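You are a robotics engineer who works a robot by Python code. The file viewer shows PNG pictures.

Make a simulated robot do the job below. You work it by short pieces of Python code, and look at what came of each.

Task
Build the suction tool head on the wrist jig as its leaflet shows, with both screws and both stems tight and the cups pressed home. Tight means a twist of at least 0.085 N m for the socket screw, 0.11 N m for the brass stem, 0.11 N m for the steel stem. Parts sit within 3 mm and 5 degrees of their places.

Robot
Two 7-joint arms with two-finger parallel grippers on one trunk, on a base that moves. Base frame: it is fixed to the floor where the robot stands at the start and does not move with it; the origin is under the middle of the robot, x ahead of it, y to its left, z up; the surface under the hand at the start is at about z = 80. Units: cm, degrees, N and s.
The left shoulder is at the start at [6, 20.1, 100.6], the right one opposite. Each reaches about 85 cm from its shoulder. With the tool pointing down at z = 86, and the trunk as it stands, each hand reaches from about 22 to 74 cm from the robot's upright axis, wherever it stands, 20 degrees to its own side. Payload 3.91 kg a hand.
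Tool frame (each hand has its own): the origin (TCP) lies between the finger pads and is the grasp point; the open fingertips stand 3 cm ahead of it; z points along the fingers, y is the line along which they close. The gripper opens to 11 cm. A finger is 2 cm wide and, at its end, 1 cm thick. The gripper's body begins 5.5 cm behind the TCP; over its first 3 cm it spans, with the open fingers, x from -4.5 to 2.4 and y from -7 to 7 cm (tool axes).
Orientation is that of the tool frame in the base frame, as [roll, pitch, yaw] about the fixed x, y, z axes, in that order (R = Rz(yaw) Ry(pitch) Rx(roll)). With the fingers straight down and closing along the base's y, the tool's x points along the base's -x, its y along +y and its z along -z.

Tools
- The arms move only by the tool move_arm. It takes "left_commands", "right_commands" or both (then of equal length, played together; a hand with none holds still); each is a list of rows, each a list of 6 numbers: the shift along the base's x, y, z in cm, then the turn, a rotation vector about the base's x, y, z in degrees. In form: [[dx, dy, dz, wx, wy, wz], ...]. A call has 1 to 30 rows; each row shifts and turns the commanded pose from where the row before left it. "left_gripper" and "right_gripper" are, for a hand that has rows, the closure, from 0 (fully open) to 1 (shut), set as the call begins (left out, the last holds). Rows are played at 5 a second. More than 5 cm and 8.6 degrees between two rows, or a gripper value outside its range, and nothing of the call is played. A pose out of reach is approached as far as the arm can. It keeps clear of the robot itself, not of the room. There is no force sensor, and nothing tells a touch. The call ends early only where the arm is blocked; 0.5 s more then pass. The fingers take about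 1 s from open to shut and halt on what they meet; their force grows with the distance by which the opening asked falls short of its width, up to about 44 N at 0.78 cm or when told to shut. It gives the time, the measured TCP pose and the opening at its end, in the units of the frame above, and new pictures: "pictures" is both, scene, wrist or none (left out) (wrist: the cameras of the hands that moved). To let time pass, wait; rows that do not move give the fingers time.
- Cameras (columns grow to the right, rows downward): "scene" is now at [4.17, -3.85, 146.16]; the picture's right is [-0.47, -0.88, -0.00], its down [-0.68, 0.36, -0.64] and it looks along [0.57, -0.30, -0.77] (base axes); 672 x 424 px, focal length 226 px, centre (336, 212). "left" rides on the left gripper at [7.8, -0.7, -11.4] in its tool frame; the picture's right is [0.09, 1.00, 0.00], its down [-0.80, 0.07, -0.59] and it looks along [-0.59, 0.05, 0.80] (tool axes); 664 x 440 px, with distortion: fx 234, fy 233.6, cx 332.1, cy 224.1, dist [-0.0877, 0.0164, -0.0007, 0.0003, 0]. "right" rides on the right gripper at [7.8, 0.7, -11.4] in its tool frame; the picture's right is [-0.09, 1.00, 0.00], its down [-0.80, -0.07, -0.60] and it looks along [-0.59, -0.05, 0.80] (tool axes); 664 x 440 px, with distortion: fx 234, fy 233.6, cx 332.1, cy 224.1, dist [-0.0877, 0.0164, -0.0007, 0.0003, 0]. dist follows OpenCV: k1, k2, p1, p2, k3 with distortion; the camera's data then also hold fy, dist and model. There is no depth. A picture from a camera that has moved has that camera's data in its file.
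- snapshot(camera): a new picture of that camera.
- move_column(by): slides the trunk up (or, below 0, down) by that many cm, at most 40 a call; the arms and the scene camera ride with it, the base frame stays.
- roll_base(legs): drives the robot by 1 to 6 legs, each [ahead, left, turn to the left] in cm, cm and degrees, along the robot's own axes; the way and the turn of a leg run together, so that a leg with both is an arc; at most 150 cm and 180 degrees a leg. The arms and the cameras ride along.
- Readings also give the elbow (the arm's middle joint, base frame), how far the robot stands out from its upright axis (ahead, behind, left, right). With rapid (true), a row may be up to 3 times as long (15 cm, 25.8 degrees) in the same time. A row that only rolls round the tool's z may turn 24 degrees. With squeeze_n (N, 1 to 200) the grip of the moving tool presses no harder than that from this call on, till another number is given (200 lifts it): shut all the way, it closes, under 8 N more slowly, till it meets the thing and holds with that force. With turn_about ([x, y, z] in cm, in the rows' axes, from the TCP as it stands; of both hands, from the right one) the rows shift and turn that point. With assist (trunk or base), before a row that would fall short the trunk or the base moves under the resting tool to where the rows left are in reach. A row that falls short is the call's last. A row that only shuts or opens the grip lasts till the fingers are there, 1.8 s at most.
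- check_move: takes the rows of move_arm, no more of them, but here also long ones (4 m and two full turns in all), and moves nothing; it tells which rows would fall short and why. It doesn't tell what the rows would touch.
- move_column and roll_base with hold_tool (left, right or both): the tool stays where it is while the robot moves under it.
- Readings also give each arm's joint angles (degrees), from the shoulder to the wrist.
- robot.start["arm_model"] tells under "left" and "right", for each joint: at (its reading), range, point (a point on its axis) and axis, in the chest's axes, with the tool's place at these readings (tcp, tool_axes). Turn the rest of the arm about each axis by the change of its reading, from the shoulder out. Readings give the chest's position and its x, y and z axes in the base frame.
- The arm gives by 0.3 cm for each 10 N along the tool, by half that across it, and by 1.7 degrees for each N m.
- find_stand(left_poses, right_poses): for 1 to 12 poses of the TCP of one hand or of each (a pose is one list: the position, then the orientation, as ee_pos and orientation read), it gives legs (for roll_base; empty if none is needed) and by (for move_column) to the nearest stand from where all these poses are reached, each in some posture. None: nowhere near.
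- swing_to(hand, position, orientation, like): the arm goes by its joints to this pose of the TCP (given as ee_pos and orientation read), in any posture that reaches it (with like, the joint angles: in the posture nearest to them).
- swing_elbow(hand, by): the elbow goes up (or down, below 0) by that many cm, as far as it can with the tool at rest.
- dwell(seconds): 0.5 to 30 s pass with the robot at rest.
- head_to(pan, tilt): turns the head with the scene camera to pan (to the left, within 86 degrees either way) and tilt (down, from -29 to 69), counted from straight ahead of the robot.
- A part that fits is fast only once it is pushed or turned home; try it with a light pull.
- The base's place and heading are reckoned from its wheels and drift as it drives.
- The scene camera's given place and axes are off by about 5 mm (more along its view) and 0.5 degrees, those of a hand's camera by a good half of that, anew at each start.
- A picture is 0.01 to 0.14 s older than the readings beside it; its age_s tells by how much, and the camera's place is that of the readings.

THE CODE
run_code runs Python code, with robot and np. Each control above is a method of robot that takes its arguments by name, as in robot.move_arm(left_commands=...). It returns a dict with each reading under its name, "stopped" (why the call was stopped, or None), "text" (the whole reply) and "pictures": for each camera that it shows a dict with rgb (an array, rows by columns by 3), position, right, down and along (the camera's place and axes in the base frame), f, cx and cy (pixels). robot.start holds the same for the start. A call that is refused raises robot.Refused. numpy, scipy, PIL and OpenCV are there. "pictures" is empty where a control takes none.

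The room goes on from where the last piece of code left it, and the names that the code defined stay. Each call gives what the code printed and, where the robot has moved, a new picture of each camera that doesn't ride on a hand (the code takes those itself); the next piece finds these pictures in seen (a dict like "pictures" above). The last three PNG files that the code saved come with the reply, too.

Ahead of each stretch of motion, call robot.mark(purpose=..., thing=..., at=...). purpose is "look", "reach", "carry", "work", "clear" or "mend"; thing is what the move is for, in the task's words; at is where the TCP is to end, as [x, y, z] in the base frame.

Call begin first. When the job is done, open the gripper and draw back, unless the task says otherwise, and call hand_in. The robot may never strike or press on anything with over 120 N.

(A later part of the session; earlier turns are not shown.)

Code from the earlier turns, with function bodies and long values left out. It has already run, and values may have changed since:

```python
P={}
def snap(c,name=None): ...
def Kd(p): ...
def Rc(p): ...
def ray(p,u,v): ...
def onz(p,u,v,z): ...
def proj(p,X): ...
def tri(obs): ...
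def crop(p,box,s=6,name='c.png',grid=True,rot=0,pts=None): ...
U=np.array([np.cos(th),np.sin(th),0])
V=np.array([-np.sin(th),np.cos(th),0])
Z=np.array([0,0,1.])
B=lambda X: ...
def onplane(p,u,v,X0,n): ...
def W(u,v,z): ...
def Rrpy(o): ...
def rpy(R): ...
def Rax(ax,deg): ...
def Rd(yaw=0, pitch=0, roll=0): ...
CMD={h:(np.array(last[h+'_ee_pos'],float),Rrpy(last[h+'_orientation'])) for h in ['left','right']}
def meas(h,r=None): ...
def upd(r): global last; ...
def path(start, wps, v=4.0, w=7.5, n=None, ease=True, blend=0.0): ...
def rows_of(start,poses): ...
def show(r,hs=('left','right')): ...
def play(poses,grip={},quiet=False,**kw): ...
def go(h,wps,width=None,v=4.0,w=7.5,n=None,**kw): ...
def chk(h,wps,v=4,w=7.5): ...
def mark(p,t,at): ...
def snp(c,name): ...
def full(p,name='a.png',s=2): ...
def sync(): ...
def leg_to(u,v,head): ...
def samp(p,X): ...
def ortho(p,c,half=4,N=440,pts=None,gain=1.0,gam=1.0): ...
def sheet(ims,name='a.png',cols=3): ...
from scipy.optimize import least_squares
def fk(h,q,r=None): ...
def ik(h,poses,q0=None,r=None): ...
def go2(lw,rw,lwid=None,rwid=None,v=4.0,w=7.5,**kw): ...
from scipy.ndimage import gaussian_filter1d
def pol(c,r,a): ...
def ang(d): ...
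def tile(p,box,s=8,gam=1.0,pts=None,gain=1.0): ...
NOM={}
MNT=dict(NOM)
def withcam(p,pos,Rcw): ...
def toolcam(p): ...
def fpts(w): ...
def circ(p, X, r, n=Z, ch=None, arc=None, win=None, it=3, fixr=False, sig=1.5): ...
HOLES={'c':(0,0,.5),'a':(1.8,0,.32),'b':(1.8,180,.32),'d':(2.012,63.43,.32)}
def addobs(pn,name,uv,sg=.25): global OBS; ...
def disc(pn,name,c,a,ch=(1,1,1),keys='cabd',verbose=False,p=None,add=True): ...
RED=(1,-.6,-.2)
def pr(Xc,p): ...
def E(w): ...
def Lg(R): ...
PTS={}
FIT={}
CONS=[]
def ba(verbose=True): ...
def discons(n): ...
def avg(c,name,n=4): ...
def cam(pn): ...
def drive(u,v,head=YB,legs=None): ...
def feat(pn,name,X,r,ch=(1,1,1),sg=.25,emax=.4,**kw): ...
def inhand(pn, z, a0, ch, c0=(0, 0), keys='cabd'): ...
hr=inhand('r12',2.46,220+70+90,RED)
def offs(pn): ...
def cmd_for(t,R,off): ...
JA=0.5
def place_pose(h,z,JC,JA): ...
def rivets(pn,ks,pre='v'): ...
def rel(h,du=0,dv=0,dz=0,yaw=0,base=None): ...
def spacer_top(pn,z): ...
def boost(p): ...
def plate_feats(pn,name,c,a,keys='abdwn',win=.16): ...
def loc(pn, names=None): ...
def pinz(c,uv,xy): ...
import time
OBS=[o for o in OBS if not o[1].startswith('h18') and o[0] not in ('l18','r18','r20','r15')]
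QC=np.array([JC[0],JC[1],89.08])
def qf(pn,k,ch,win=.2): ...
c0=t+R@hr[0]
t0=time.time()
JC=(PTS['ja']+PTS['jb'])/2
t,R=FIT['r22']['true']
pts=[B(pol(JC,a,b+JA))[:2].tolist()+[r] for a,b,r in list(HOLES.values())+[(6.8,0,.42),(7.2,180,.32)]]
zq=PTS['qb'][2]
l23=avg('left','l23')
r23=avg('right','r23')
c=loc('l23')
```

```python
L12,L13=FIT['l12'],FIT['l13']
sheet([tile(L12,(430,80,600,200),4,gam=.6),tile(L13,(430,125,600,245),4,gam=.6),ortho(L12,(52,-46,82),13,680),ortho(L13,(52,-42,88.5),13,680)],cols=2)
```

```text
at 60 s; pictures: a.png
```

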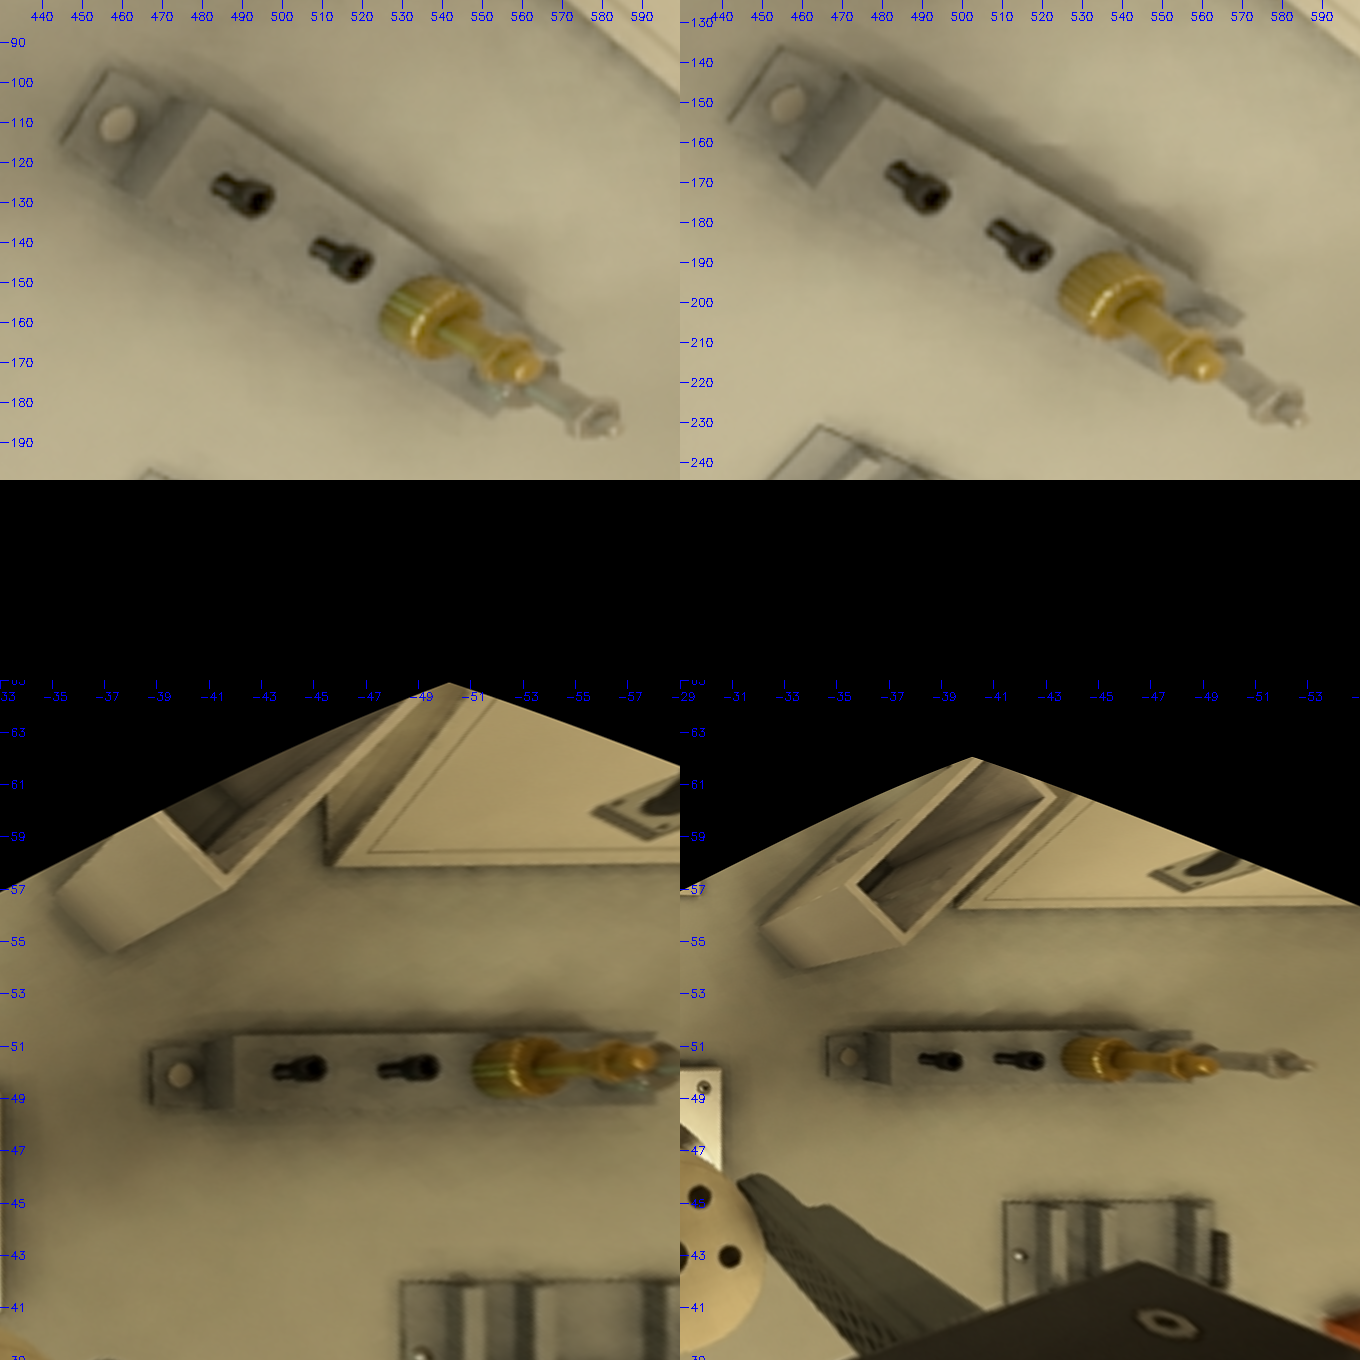

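```python
mark('clear','red disc',rel('right',0,0,3.5)[0])
go('right',[CMD['right']],width=6.8,quiet=True)
go('right',[rel('right',0,-.3,3)],v=2,quiet=True)
mark('reach','first socket screw',W(50.15,-43.75,89.5))
go('right',[(W(48,-38,95.5),Rd(84)),(W(50.15,-43.75,92),Rd(90)),(W(50.15,-43.75,89.5),Rd(90))],width=2.4,v=3.5)
l24=avg('left','l24');r24=avg('right','r24');full(r24,'a.png');sheet([tile(r24,(290,60,380,220),7,gam=.6),tile(l24,(30,190,170,290),5,gam=.7)],'b.png')
```

```text
right uvz [ 50.116 -43.815  89.65 ] err [-0.034 -0.065  0.15 ] rot [-0.2  0.4  0.2] w 2.37 j [19.2, 43.6, 41.5, 91.1, -50.6, 70.3, -50.1]
at 64 s; pictures: scene, a.png, b.png
```

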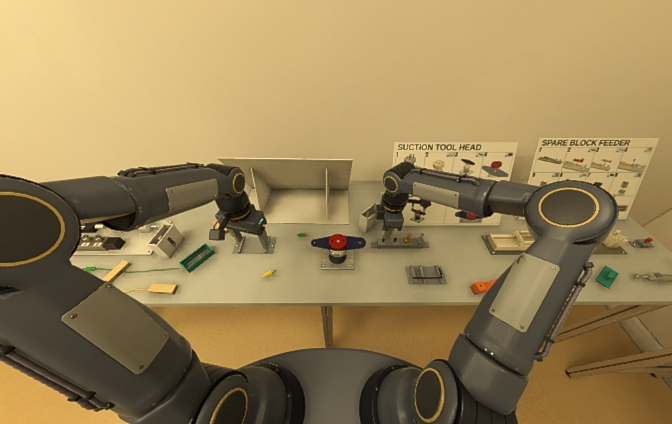

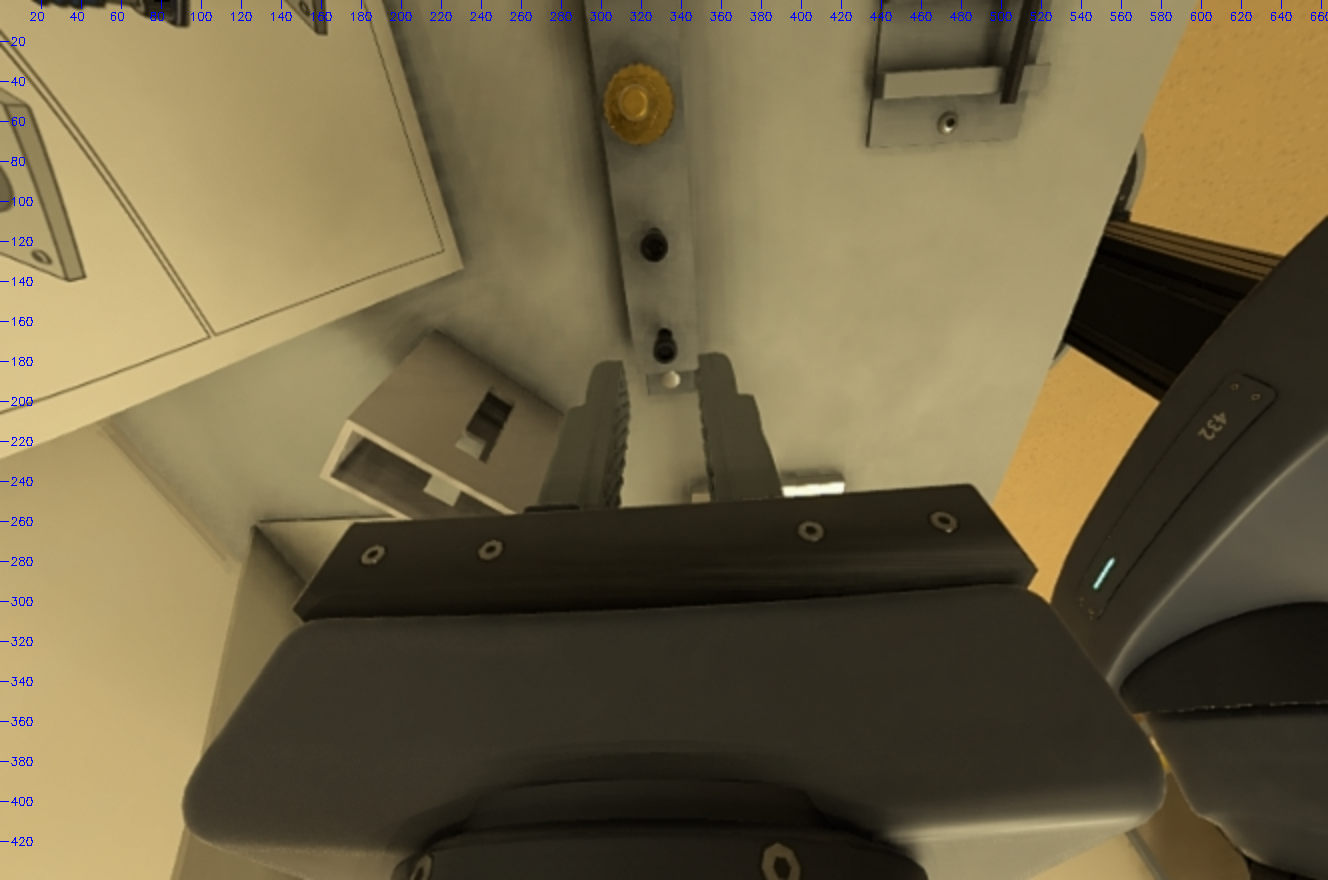

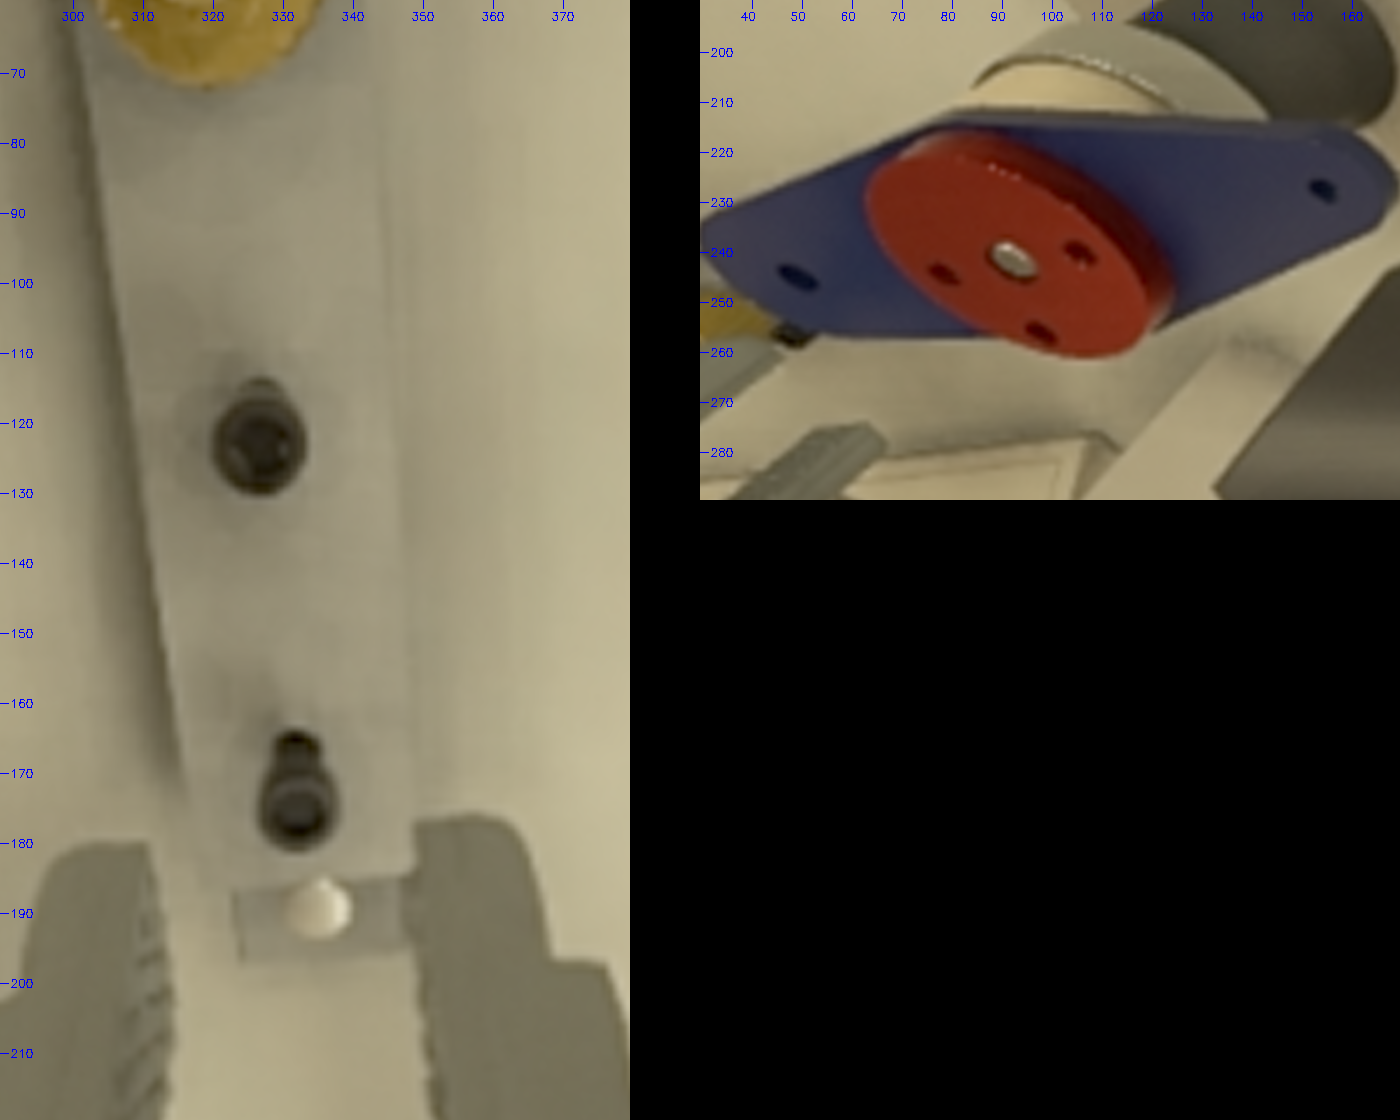

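```python
c=cam('r24')
for n,a,b,d in [('s1',(332.2,175.6),(492.3,174.0),(494.4,129.8)),('s2',(326.7,123.3),(518.0,188.0),(519.0,146.2)),('s1base',(332,167),(483.5,167.5),(485,125.7)),('rivet',(335.2,189.2),(456.5,150.3),(459,110.3))]:
    X,e=tri([(c,*a),(L13,*b),(L12,*d)]);print(n,B(X),e);PTS[n]=X
print(B(offs('r24')[0]),B(Lg(offs('r24')[1])))
for n in ('s1','s2'):
    X,r,e=circ(c,PTS[n],.43,ch=(1,1,1),arc=[(80,280)]);print(B(X),r,e)
sheet([ortho(c,B(PTS[n]),1.2,440,gain=2.5) for n in ('s1','s2')]+[ortho(L13,B(PTS['s1'])+[0,.6,0],1.8,440,gain=2.5)])
```

```text
s1 [ 50.01  -43.671  83.797] [array([ 0.1, -0. ]), array([ 0.8, -0. ]), array([-0.7, -0. ])]
s2 [ 50.05  -47.661  83.766] [array([ 0.2, -0.1]), array([0.7, 0.3]), array([-0.6, -0.3])]
s1base [ 49.991 -43.663  82.049] [array([0.4, 0. ]), array([ 0.4, -0.3]), array([-0.2,  0.1])]
rivet [ 49.983 -40.682  80.451] [array([-0.2,  0. ]), array([0.2, 0.1]), array([-0.3,  0.1])]
[-0.014  0.011  0.065] [-0.144  0.285  0.112]
[ 50.032 -43.649  83.797] 0.47402224541363924 0.19817796886525407
[ 50.072 -47.649  83.766] 0.4823663803832007 0.10264798350924538
at 64 s; pictures: a.png
```

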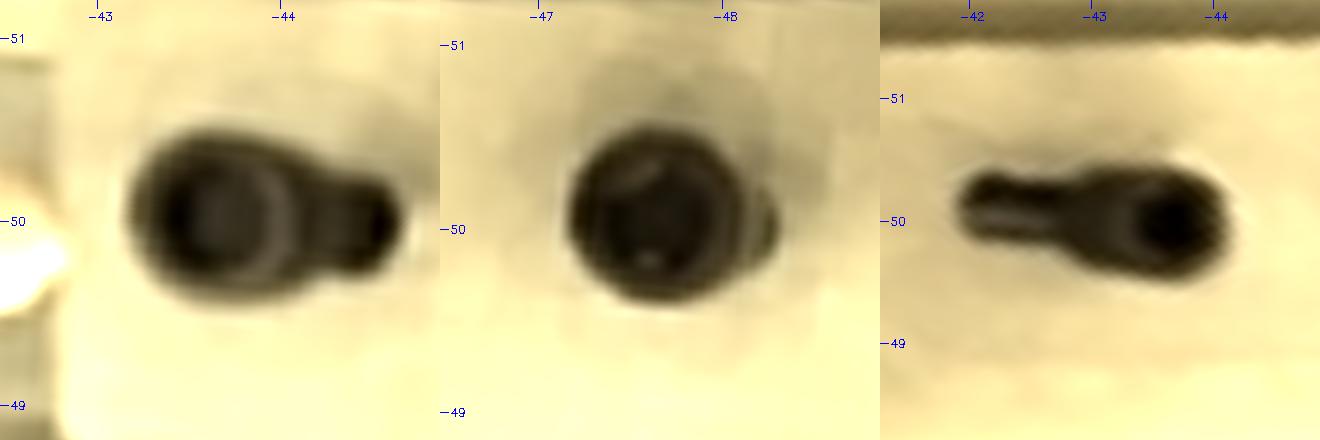

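```python
off=offs('r24');off=(W(-.05,.0,.03),off[1])
T=cmd_for(W(50.02,-43.66,86.2),Rd(90),off)
mark('reach','first socket screw',T[0])
go('right',[(T[0]+1.5*Z,T[1]),T],width=2.0,v=1.2)
r25=avg('right','r25')
def head_in_tool(pn,z,c0=(0,0),r=.485,arc=None):
    p=toolcam(P[pn]);return circ(p,[c0[0],c0[1],z],r,n=[0,0,-1],ch=(1,1,1),arc=arc,fixr=True)
c=cam('r25');t,R=c['true']
print(R.T@(PTS['s1']-t),B(t))
for n in ('s1','s2'):
    X,r,e=circ(c,PTS[n],.48,ch=(1,1,1),arc=[(100,260)],fixr=True);print(B(X),r,e,R.T@(X-t))
sheet([tile(r25,(290,150,380,230),10,gam=.6,pts=proj(toolcam(r25),[[0,0,2.4],[0,0,3]]))])
```

```text
right uvz [ 50.014 -43.543  86.15 ] err [-0.056  0.117 -0.02 ] rot [-0.34  0.18  0.31] w 1.97 j [19.4, 46.2, 39.1, 93.3, -53.4, 65.5, -48.1]
[0.121 0.003 2.301] [ 50.008 -43.546  86.098]
[ 50.028 -43.527  83.797] 0.48 0.3720659151065534 [-0.022 -0.015  2.301]
[ 50.065 -47.508  83.766] 0.48 0.11702859725357671 [ 3.959 -0.046  2.338]
at 65 s; pictures: scene, a.png
```

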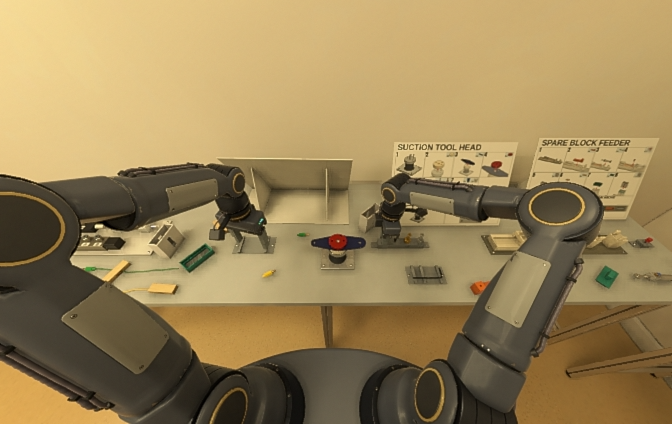

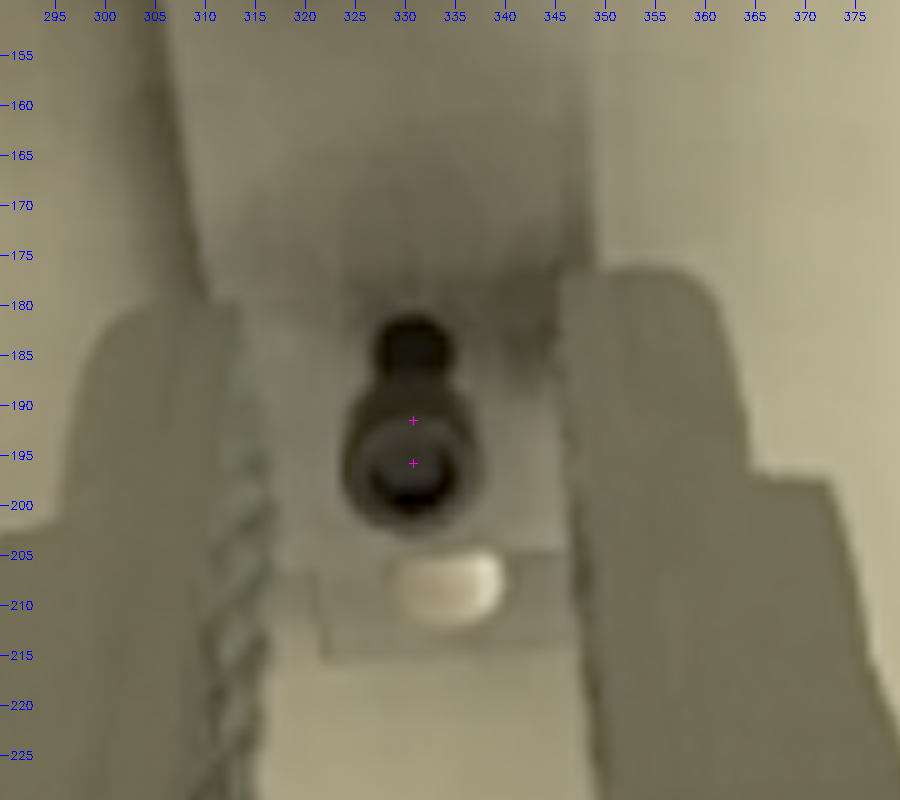

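```python
go('right',[CMD['right']],width=0,squeeze_n=25)
r26=avg('right','r26',2)
mark('carry','first socket screw',W(44.86,-29.73,97))
go('right',[rel('right',0,0,3.2)],v=1.0)
r27=avg('right','r27');l27=avg('left','l27')
sheet([tile(p,(300,150,360,220),10,gam=.6,pts=proj(toolcam(p),[[0,0,2.3],[0,0,3],[0,0,6]])) for p in (r26,r27)])
```

```text
right uvz [ 50.008 -43.633  86.22 ] err [-0.062  0.027  0.05 ] rot [-0.24 -0.12  0.31] w 0.89 j [19.4, 46.0, 39.1, 93.5, -53.6, 65.2, -48.0]
right uvz [ 50.055 -43.667  89.45 ] err [-0.015 -0.007  0.08 ] rot [-0.24 -0.12  0.31] w 0.88 j [19.0, 42.8, 40.7, 92.4, -50.6, 68.6, -49.7]
at 68 s; pictures: scene, a.png
```

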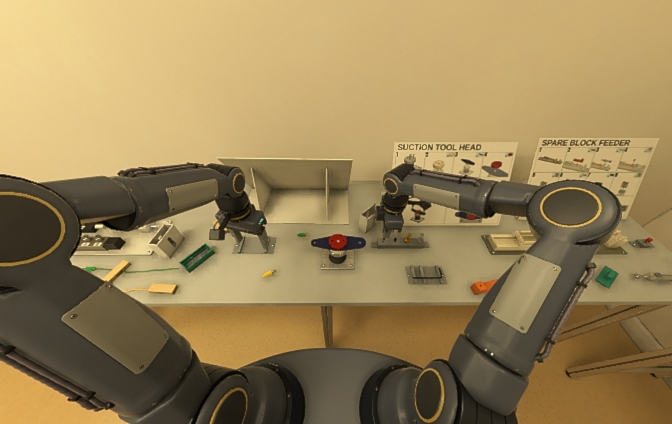

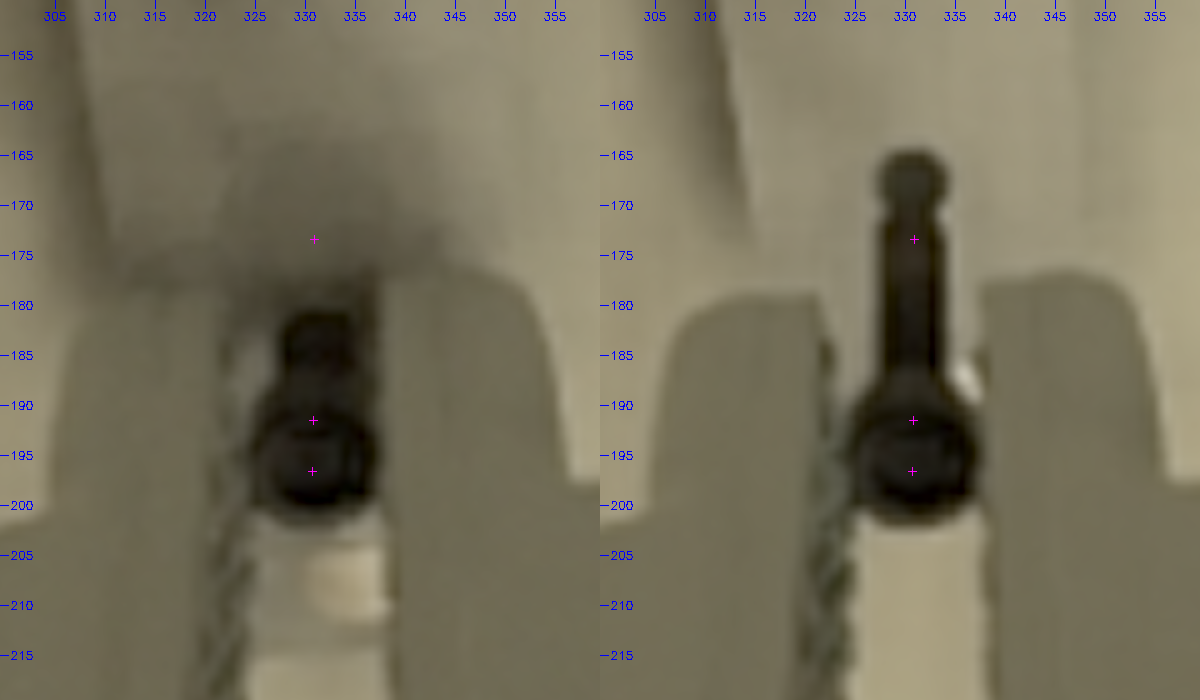

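```python
JC=(PTS['ja']+PTS['jb'])/2;JA=.6
HA=pol([JC[0],JC[1],89.88],1.8,JA);HB=pol([JC[0],JC[1],89.88],1.8,JA+180)
off=(W(-.1,.07,.04),E(W(-.1,0,0)))
T=cmd_for(HA+6.75*Z,Rd(220),off)
wps=[(W(49.8,-43,95),Rd(110)),(W(47.5,-37,98.5),Rd(165)),(T[0]+1.2*Z,Rd(212)),T]
chk('right',wps)
go('right',wps,v=3.5,w=8)
r28=avg('right','r28');l28=avg('left','l28')
full(r28,'a.png');sheet([tile(r28,(295,140,365,220),9,gam=.6),tile(l28,(20,215,120,295),9,gam=.6)],'b.png')
```

```text
every row is in reach
right uvz [ 44.882 -29.757  96.68 ] err [-0.081  0.044  0.09 ] rot [ 0.17 -0.17  0.3 ] w 0.88 j [10.4, 52.8, 65.4, 91.0, -58.9, 87.9, -153.7]
at 72 s; pictures: scene, a.png, b.png
```

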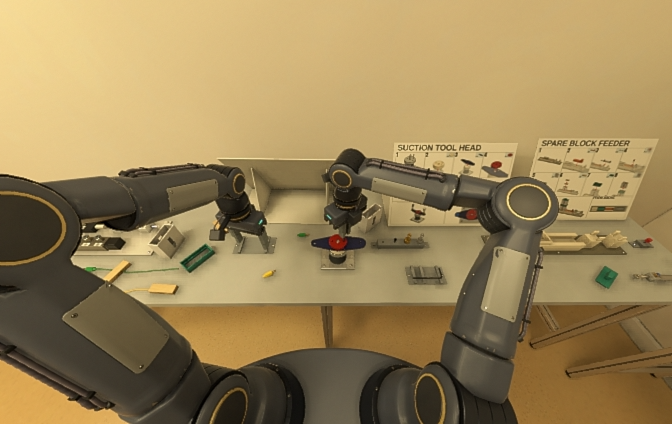

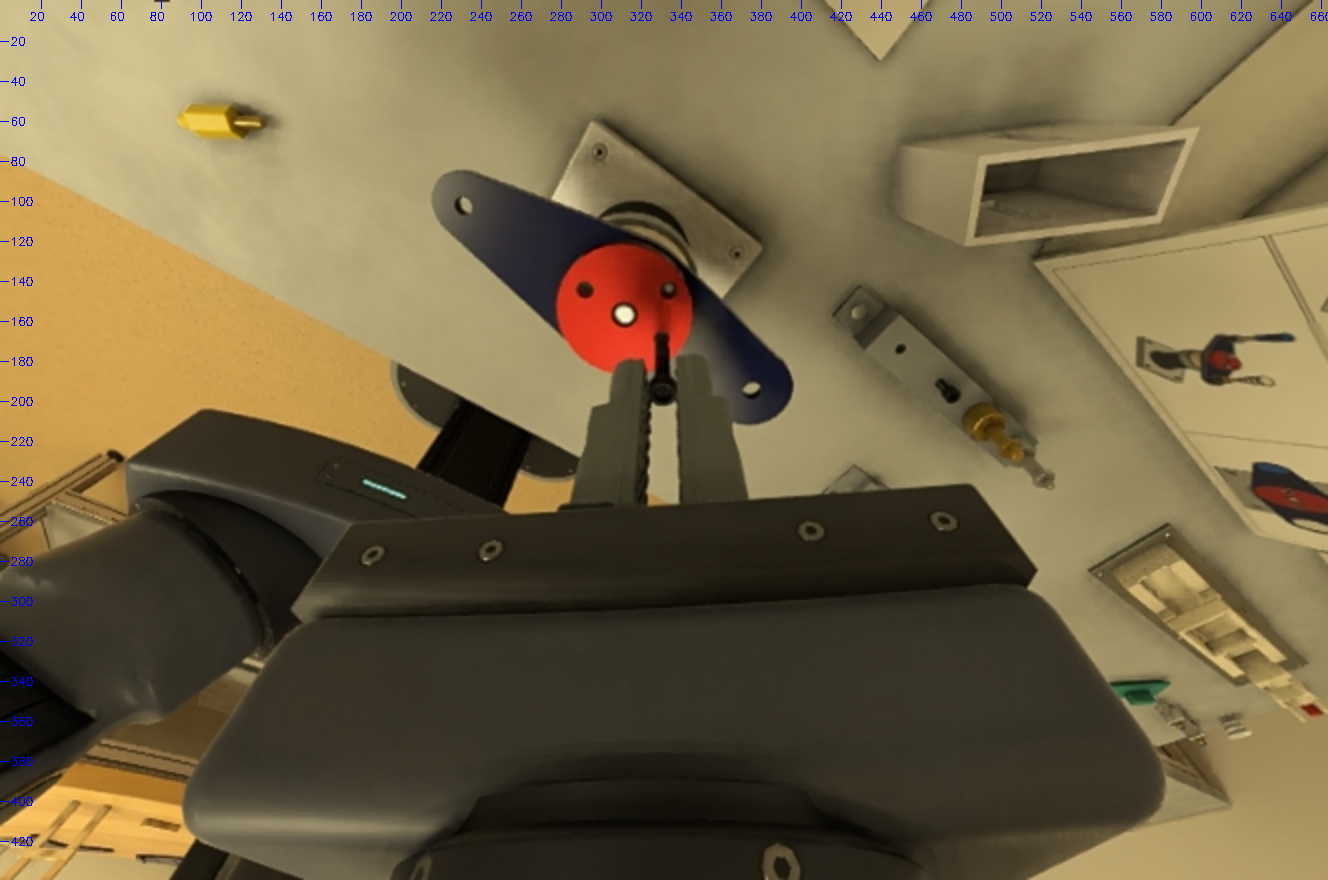

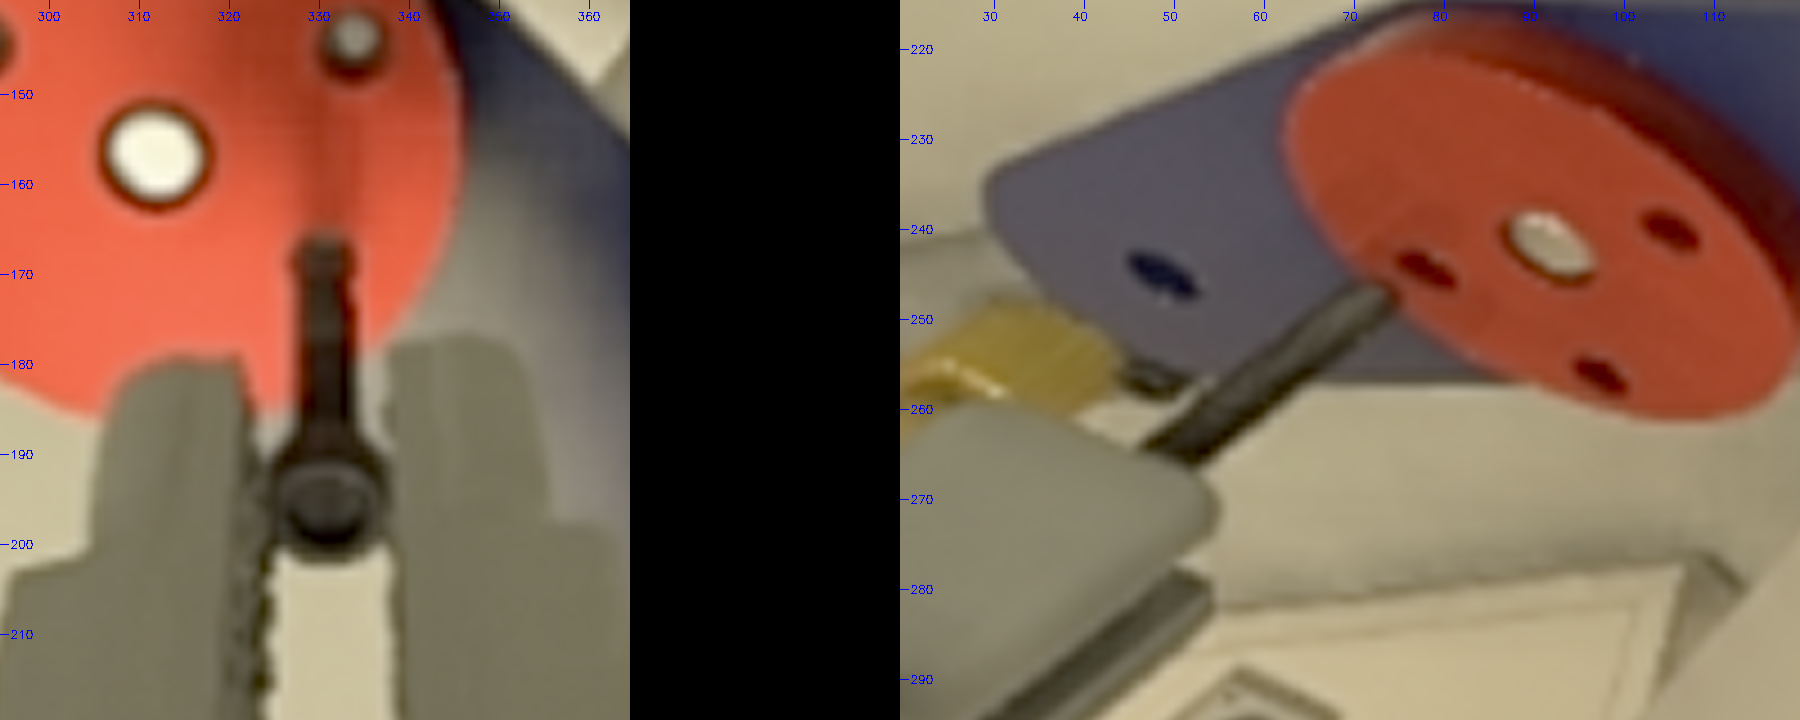

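```python
def sba(pics,free,cons=[],verbose=True):
    # small adjustment: poses of the given pictures and the free points; mounts and other points fixed
    ob={pn:[o for o in OBS if o[0]==pn and (o[1] in free or o[1] in PTS)] for pn in pics}
    X0=np.array([PTS[n] if n in PTS else tri([(cam(o[0]),o[2],o[3]) for pn in pics for o in ob[pn] if o[1]==n])[0] for n in free]).reshape(-1,3)
    def un(x):
        Q=dict(PTS);Q.update({n:X0[i]+x[6*len(pics)+3*i:][:3] for i,n in enumerate(free)})
        return Q,{pn:(P[pn]['tcp'][0]+x[6*i:6*i+3],E(x[6*i+3:6*i+6])@P[pn]['tcp'][1]) for i,pn in enumerate(pics)}
    def f(x,det=False):
        Q,T=un(x);res=[x[6*len(pics):]/1.0];D={}
        for i,pn in enumerate(pics):
            p=P[pn];h=p['hand'];t,R=T[pn]
            res+=[x[6*i:6*i+3]/.11,x[6*i+3:6*i+6]/.13,(t+R@NOM[h][0]-p['position'])/.11,Lg(R@NOM[h][1]@Rc(p))/.13,(t-p['cmd'][0])/.2,Lg(R@p['cmd'][1].T)/.3]
            if ob[pn]:
                X=np.array([Q[o[1]] for o in ob[pn]]);e=pr((X-t-R@MNT[h][0])@(R@MNT[h][1]),p)-np.array([o[2:4] for o in ob[pn]]);D[pn]=e
                e=e/np.array([o[4] for o in ob[pn]])[:,None];res.append((e/(1+(e/2)**2)**.25).ravel())
        for ns,fn in cons: res.append(np.atleast_1d(fn(*[Q[n] for n in ns])))
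        return D if det else np.concatenate(res)
    x=least_squares(f,np.zeros(6*len(pics)+3*len(free)),method='lm').x;Q,T=un(x);D=f(x,True)
    for n in free: PTS[n]=Q[n]
    for pn in pics:
        t,R=T[pn];h=P[pn]['hand'];FIT[pn]=withcam(P[pn],t+R@MNT[h][0],R@MNT[h][1]);FIT[pn]['true']=(t,R)
        if verbose: print(pn,len(ob[pn]),'rms %.2f'%(np.sqrt(np.mean(D[pn]**2)) if pn in D else 0),'true',B(t),'-cmd',B(offs(pn)[0]),B(Lg(offs(pn)[1])))
RC=np.array([JC[0],JC[1],89.88])
for k,(R_,A_,r0) in HOLES.items(): PTS['R'+k]=pol(RC,R_,A_+JA)
PTS['qw']=pol([JC[0],JC[1],89.1],6.8,JA);PTS['qa']=pol([JC[0],JC[1],89.1],1.8,JA)
def redf(pn,keys,win=.2):
    for k in keys: feat(pn,'R'+k,PTS['R'+k],HOLES[k][2]+.0,ch=RED,fixr=True,win=win,emax=.45)
rivets('r28','12');rivets('l28','134');rivets('l24','134');loc('r28');loc('l28');loc('l24')
redf('r28','bcd');redf('l28','abd');redf('l24','abd');redf('r23','abcd');qf('l28','w',(0,0,1));qf('l28','n',(0,0,1));qf('l24','w',(0,0,1));qf('l24','n',(0,0,1))
for k,r0 in (('w',.42),('n',.32)): feat('r28','q'+k,PTS['q'+k],r0,ch=None,fixr=True,win=.12,emax=.5,sg=.5)
rc=[c for c in CONS if c[0][0]=='spc'][0][1]
sba(['r28','l28','l24','r23','l21','r21'],['Rc','Ra','Rb','Rd','qw','qn'],[(['Rc','Ra','Rb','Rd'],rc),(['qw','qn'],lambda a,b:np.r_[a[2]-89.1,b[2]-89.1]/.03)])
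for k in ['Rc','Ra','Rb','Rd','qw','qn']: print(k,B(PTS[k]),B(PTS[k]-JC))
def axis_plane(p,X0,X1,r,ch=None,n=12,win=None,dbg=False):
    # plane through the camera and the rod's axis; returns point pairs on the axis as seen
    X0=np.array(X0,float);X1=np.array(X1,float);a=(X1-X0)/np.linalg.norm(X1-X0);out=[];ws=[]
    for t in np.linspace(0,1,n):
        X=X0+t*(X1-X0);s=np.cross(a,X-p['position']);s/=np.linalg.norm(s)
        w=win or .22;ed=[]
        for sg in (-1,1):
            rr=np.linspace(max(r-w,0),r+w,41);I=samp(p,(X+sg*rr[:,None]*s)[None])[0]
            G=gaussian_filter1d(I,1.5,axis=0,order=1,mode='nearest');g=np.linalg.norm(G,axis=1) if ch is None else G@np.array(ch,float)
            g[:2]=g[-2:]=-1e9;k=g.argmax();k=min(max(k,3),37);den=g[k-1]-2*g[k]+g[k+1];ed.append(sg*(rr[k]+(np.clip(.5*(g[k-1]-g[k+1])/den,-1,1) if den else 0)*(rr[1]-rr[0])))
        out.append(X+s*np.mean(ed));ws.append(ed[1]-ed[0])
    out=np.array(out);ws=np.array(ws);ok=np.abs(ws-np.median(ws))<.06
    if dbg: print('  widths',np.round(ws,2))
    return out[ok]
def fit_axis(sets,X0,d0=Z,tilt_sd=None):
    # sets: (camera, points); returns point at X0's height and direction
    def f(x):
        X=X0+x[0]*U+x[1]*V;d=d0+x[2]*U+x[3]*V;res=[]
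        for p,Q in sets:
            n=np.cross(d,X-p['position']);n/=np.linalg.norm(n);res.append((Q-X)@n/.02)
        res.append(x[2:]/(tilt_sd or 1))
        return np.concatenate(res)
    x=least_squares(f,np.zeros(4),loss='soft_l1').x
    d=d0+x[2]*U+x[3]*V
    return X0+x[0]*U+x[1]*V,d/np.linalg.norm(d)
t,R=FIT['r28']['true'];ax=lambda z:t+R@np.array([0.03,0,z])
S=[(FIT['r28'],axis_plane(FIT['r28'],ax(4),ax(5.6),.25,dbg=True)),(FIT['l28'],axis_plane(FIT['l28'],ax(4.2),ax(5.8),.25,dbg=True))]
X,d=fit_axis(S,ax(5.9));print('tip-hole',B(X-PTS['Ra']),'tilt',np.degrees(B(d)[:2]),'in tool',R.T@(X-t),R.T@d)
sheet([tile(FIT['r28'],(295,140,365,220),9,gam=.6,pts=proj(FIT['r28'],[X,X+3*d,PTS['Ra']])),tile(FIT['l28'],(40,230,100,280),14,gam=.6,pts=proj(FIT['l28'],[X,X+3*d,PTS['Ra']]))],'b.png')
```

```text
r28 v1 [ 48.321 -23.423  80.89 ] r 0.39 e 0.20 
  r28 v2 [ 48.418 -32.144  80.889] r 0.39 e 0.56 SKIP
  l28 v1 [ 48.197 -23.506  80.89 ] r 0.39 e 0.23 
  l28 v3 [ 41.437 -23.589  80.891] r 0.39 e 0.27 
  l28 v4 [ 41.477 -32.332  80.89 ] r 0.39 e 0.28 
  l24 v1 [ 48.202 -23.465  80.89 ] r 0.39 e 0.22 
  l24 v3 [ 41.438 -23.554  80.891] r 0.39 e 0.30 
  l24 v4 [ 41.481 -32.339  80.89 ] r 0.39 e 0.30 
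  r28 Rb [ 44.813 -26.104  89.88 ] r 0.32 e 0.30 
  r28 Rc [ 44.835 -27.894  89.88 ] r 0.50 e 0.26 
  r28 Rd [ 46.658 -28.776  89.88 ] r 0.32 e 0.26 
  l28 Ra [ 44.854 -29.709  89.88 ] r 0.32 e 0.28 
  l28 Rb [ 44.825 -26.121  89.88 ] r 0.32 e 0.30 
  l28 Rd [ 46.631 -28.804  89.88 ] r 0.32 e 0.42 
  l24 Ra [ 44.863 -29.706  89.88 ] r 0.32 e 0.29 
  l24 Rb [ 44.838 -26.105  89.88 ] r 0.32 e 0.33 
  l24 Rd [ 46.641 -28.797  89.88 ] r 0.32 e 0.33 
  r23 Ra [ 44.899 -29.681  89.88 ] r 0.32 e 0.21 
  r23 Rb [ 44.855 -26.123  89.88 ] r 0.32 e 0.30 
  r23 Rc [ 44.859 -27.922  89.88 ] r 0.50 e 0.30 
  r23 Rd [ 46.676 -28.784  89.88 ] r 0.32 e 0.29 
  l28 qw [ 44.867 -34.74   89.1  ] r 0.42 e 0.25 
  l28 qn [ 44.742 -20.748  89.093] r 0.32 e 0.29 
  l24 qw [ 44.857 -34.735  89.1  ] r 0.42 e 0.21 
  l24 qn [ 44.734 -20.765  89.093] r 0.32 e 0.40 
  r28 qw [ 44.913 -34.726  89.1  ] r 0.42 e 0.41 
  r28 qn [ 44.723 -20.756  89.093] r 0.32 e 0.39 
r28 6 rms 0.15 true [ 44.817 -29.807  96.643] -cmd [-0.146 -0.005  0.053] [ 0.116 -0.122  0.194]
l28 8 rms 0.07 true [42.299 -3.203 94.972] -cmd [-0.201  0.297 -0.028] [-0.248  0.222  0.479]
l24 8 rms 0.09 true [42.289 -3.235 94.991] -cmd [-0.211  0.265 -0.009] [-0.239  0.203  0.471]
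r23 4 rms 0.13 true [ 44.852 -27.884  92.276] -cmd [-0.088  0.138  0.126] [-0.096  0.     0.087]
l21 7 rms 0.08 true [42.28  -3.266 94.881] -cmd [-0.22   0.234 -0.119] [-0.336  0.155  0.112]
r21 4 rms 0.07 true [ 40.373 -46.558  99.947] -cmd [-0.081  0.124 -0.053] [0.083 0.251 0.054]
Rc [ 44.835 -27.897  89.894] [-0.009  0.034  3.008]
Ra [ 44.857 -29.689  89.896] [ 0.013 -1.757  3.01 ]
Rb [ 44.82  -26.1    89.893] [-0.024  1.831  3.007]
Rd [ 46.643 -28.779  89.894] [ 1.799 -0.848  3.009]
qw [ 44.874 -34.757  89.1  ] [ 0.03  -6.825  2.214]
qn [ 44.738 -20.755  89.095] [-0.106  7.176  2.209]
  widths [0.53 0.55 0.54 0.54 0.54 0.55 0.55 0.55 0.55 0.56 0.56 0.57]
  widths [0.53 0.53 0.57 0.55 0.54 0.56 0.56 0.75 0.79 0.55 0.57 0.2 ]
tip-hole [-0.105 -0.117  0.847] tilt [1.359 0.405] in tool [-0.073 -0.033  5.9  ] [ 0.027  0.008 -1.   ]
at 72 s; pictures: b.png
```

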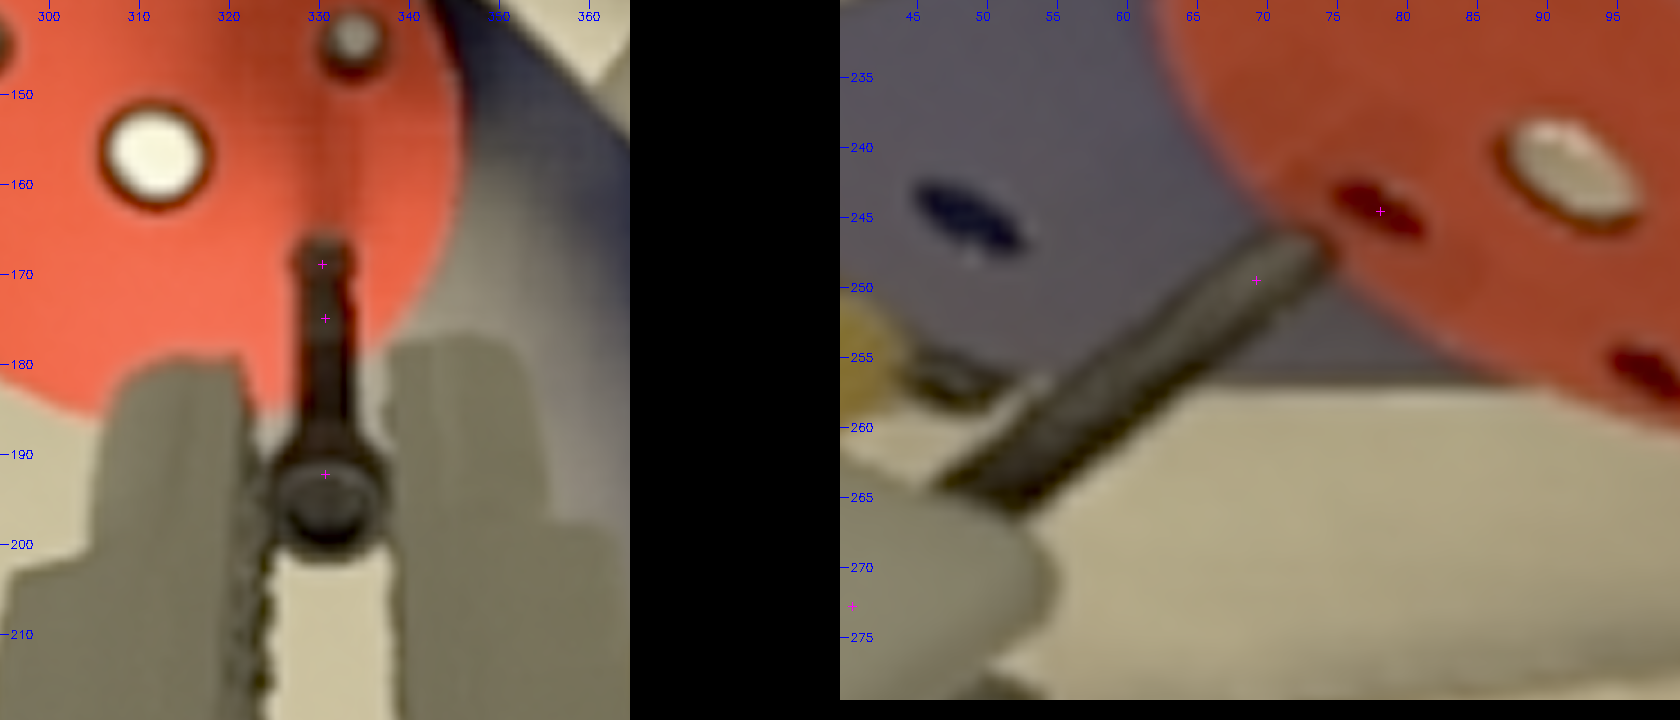

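```python
mark('carry','first socket screw',rel('right',.07,.1,-3.55)[0])
go('right',[rel('right',.11,.115,-.25),rel('right',.11,.115,-.9),rel('right',.09,.11,-1.7)],v=.35)
r29=avg('right','r29');l29=avg('left','l29')
sheet([tile(r28,(295,140,365,220),7,gam=.6),tile(r29,(295,140,365,220),7,gam=.6),tile(l29,(40,220,110,280),9,gam=.6)],'b.png')
```

```text
right uvz [ 45.017 -29.614  94.83 ] err [-0.036  0.077 -0.06 ] rot [ 0.11 -0.09  0.1 ] w 0.88 j [11.0, 54.6, 64.9, 92.0, -60.7, 86.6, -152.8]
at 73 s; pictures: scene, b.png
```

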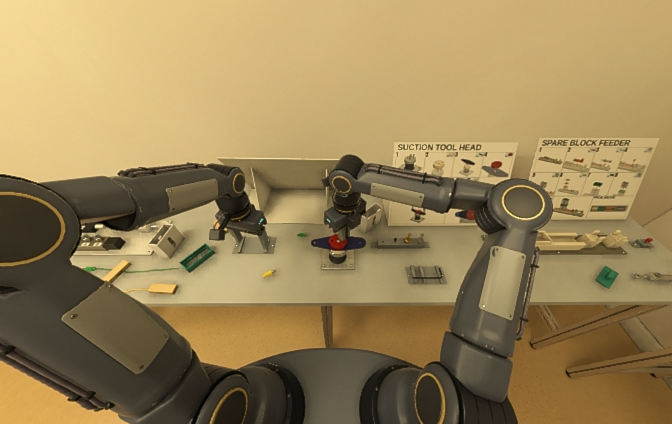

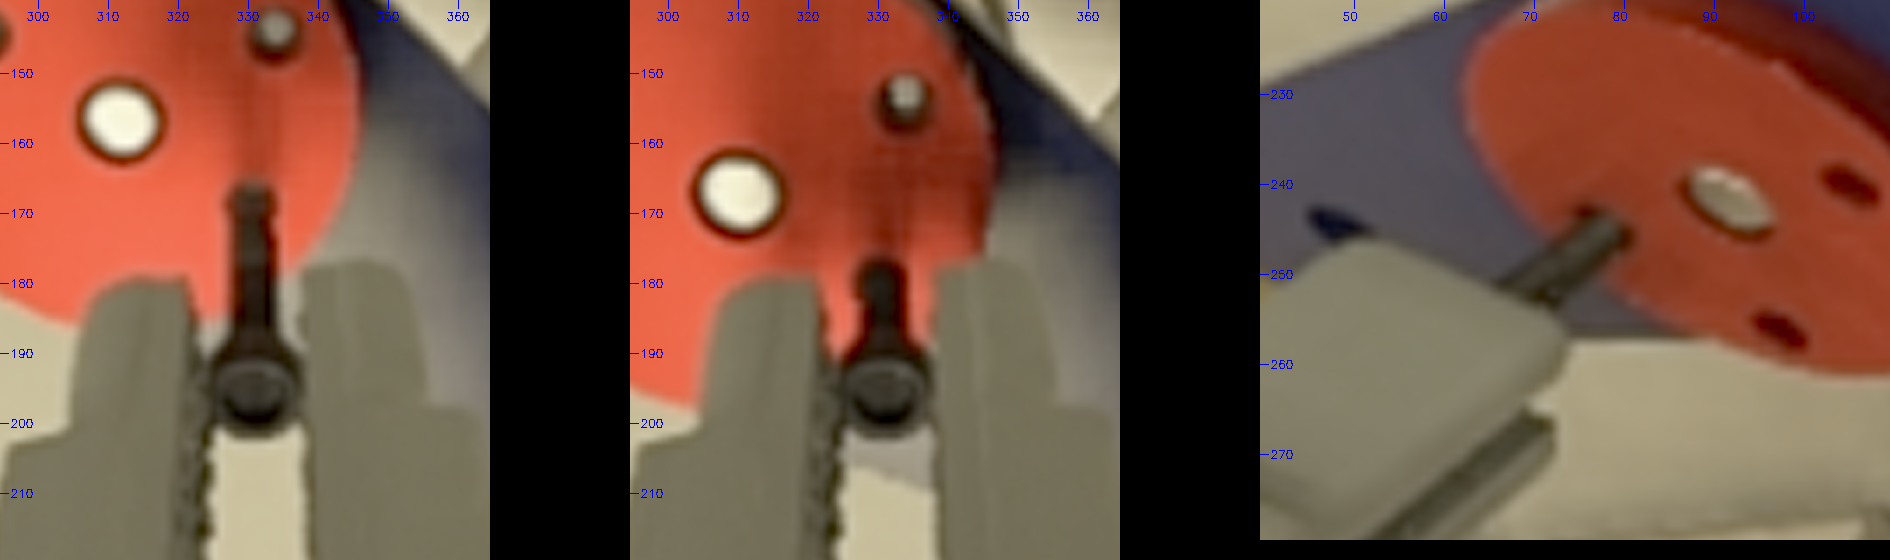

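```python
def visible(pn,X):
    # rough test that the hand's own fingers and body do not hide a point
    p=cam(pn);t,R=p['true'];h=p['hand'];x=R.T@(X-t);o=MNT[h][0];d=x-o;w=P[pn]['w']
    uv=proj(p,X)[0]
    if not(8<uv[0]<656 and 8<uv[1]<432): return False
    if uv[1]>236 and 100<uv[0]<560: return False
    for z in np.linspace(-5,3.1,18):
        q=o+d*(z-o[2])/d[2]
        if z<x[2] and abs(q[0])<1.5 and abs(q[1])<w/2+(1.5 if z>.8 else 2.6) and (w<2.6 or abs(q[1])>w/2-.5): return False
    return True
LM={'Ra':(.32,RED),'Rb':(.32,RED),'Rc':(.5,RED),'Rd':(.32,RED),'qw':(.42,None),'qn':(.32,None)}
def locate(pn,names=None,verbose=True):
    global OBS
    FIT.pop(pn,None);OBS=[o for o in OBS if o[0]!=pn]
    names=names or list(LM)
    for it,win in enumerate((.28,.14)):
        p=cam(pn);got=[]
        for n in names:
            if not visible(pn,PTS[n]): continue
            r0,ch=LM[n];X,r,e=circ(p,PTS[n],r0,ch=ch,fixr=True,win=win if ch is not None else min(win,.16))
            if e<(.45 if it else .6) and np.linalg.norm(X-PTS[n])<(.12 if it else .4): addobs(pn,n,proj(p,X)[0],.2 if ch is not None else .35);got.append(n)
            else: OBS=[o for o in OBS if not(o[0]==pn and o[1]==n)]
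        if got: loc(pn)
    p=cam(pn);t,R=p['true'];res=[np.round(proj(p,PTS[o[1]])[0]-o[2:4],2) for o in OBS if o[0]==pn]
    if verbose: print(pn,got,'rms %.2f'%(np.sqrt(np.mean(np.square(res))) if res else -1),'true',B(t),'-cmd',B(offs(pn)[0]),B(Lg(offs(pn)[1])))
    return p
locate('r29',['Rb','Rc','Rd','qw','qn'])
go('right',[rel('right',-.03,-.01,-1.5),rel('right',-.03,-.01,-1.95)],v=.35)
r30=avg('right','r30');l30=avg('left','l30')
locate('r30',['Rb','Rc','Rd','qw','qn'])
sheet([tile(r29,(295,140,365,220),7,gam=.6),tile(r30,(295,140,365,220),7,gam=.6),tile(l30,(40,220,110,280),9,gam=.6)],'b.png')
```

```text
r29 ['Rb', 'Rc', 'Rd'] rms 0.10 true [ 44.95  -29.726  94.873] -cmd [-0.104 -0.034 -0.017] [ 0.083 -0.04   0.021]
right uvz [ 44.907 -29.584  93.12 ] err [-0.116  0.117  0.18 ] rot [ 0.11 -0.09  0.2 ] w 0.88 j [11.4, 55.7, 63.7, 93.5, -62.0, 84.5, -152.1]
r30 ['Rb', 'Rd', 'qn'] rms 0.16 true [ 44.881 -29.703  93.162] -cmd [-0.142 -0.001  0.222] [ 0.112 -0.105  0.092]
at 75 s; pictures: scene, b.png
```

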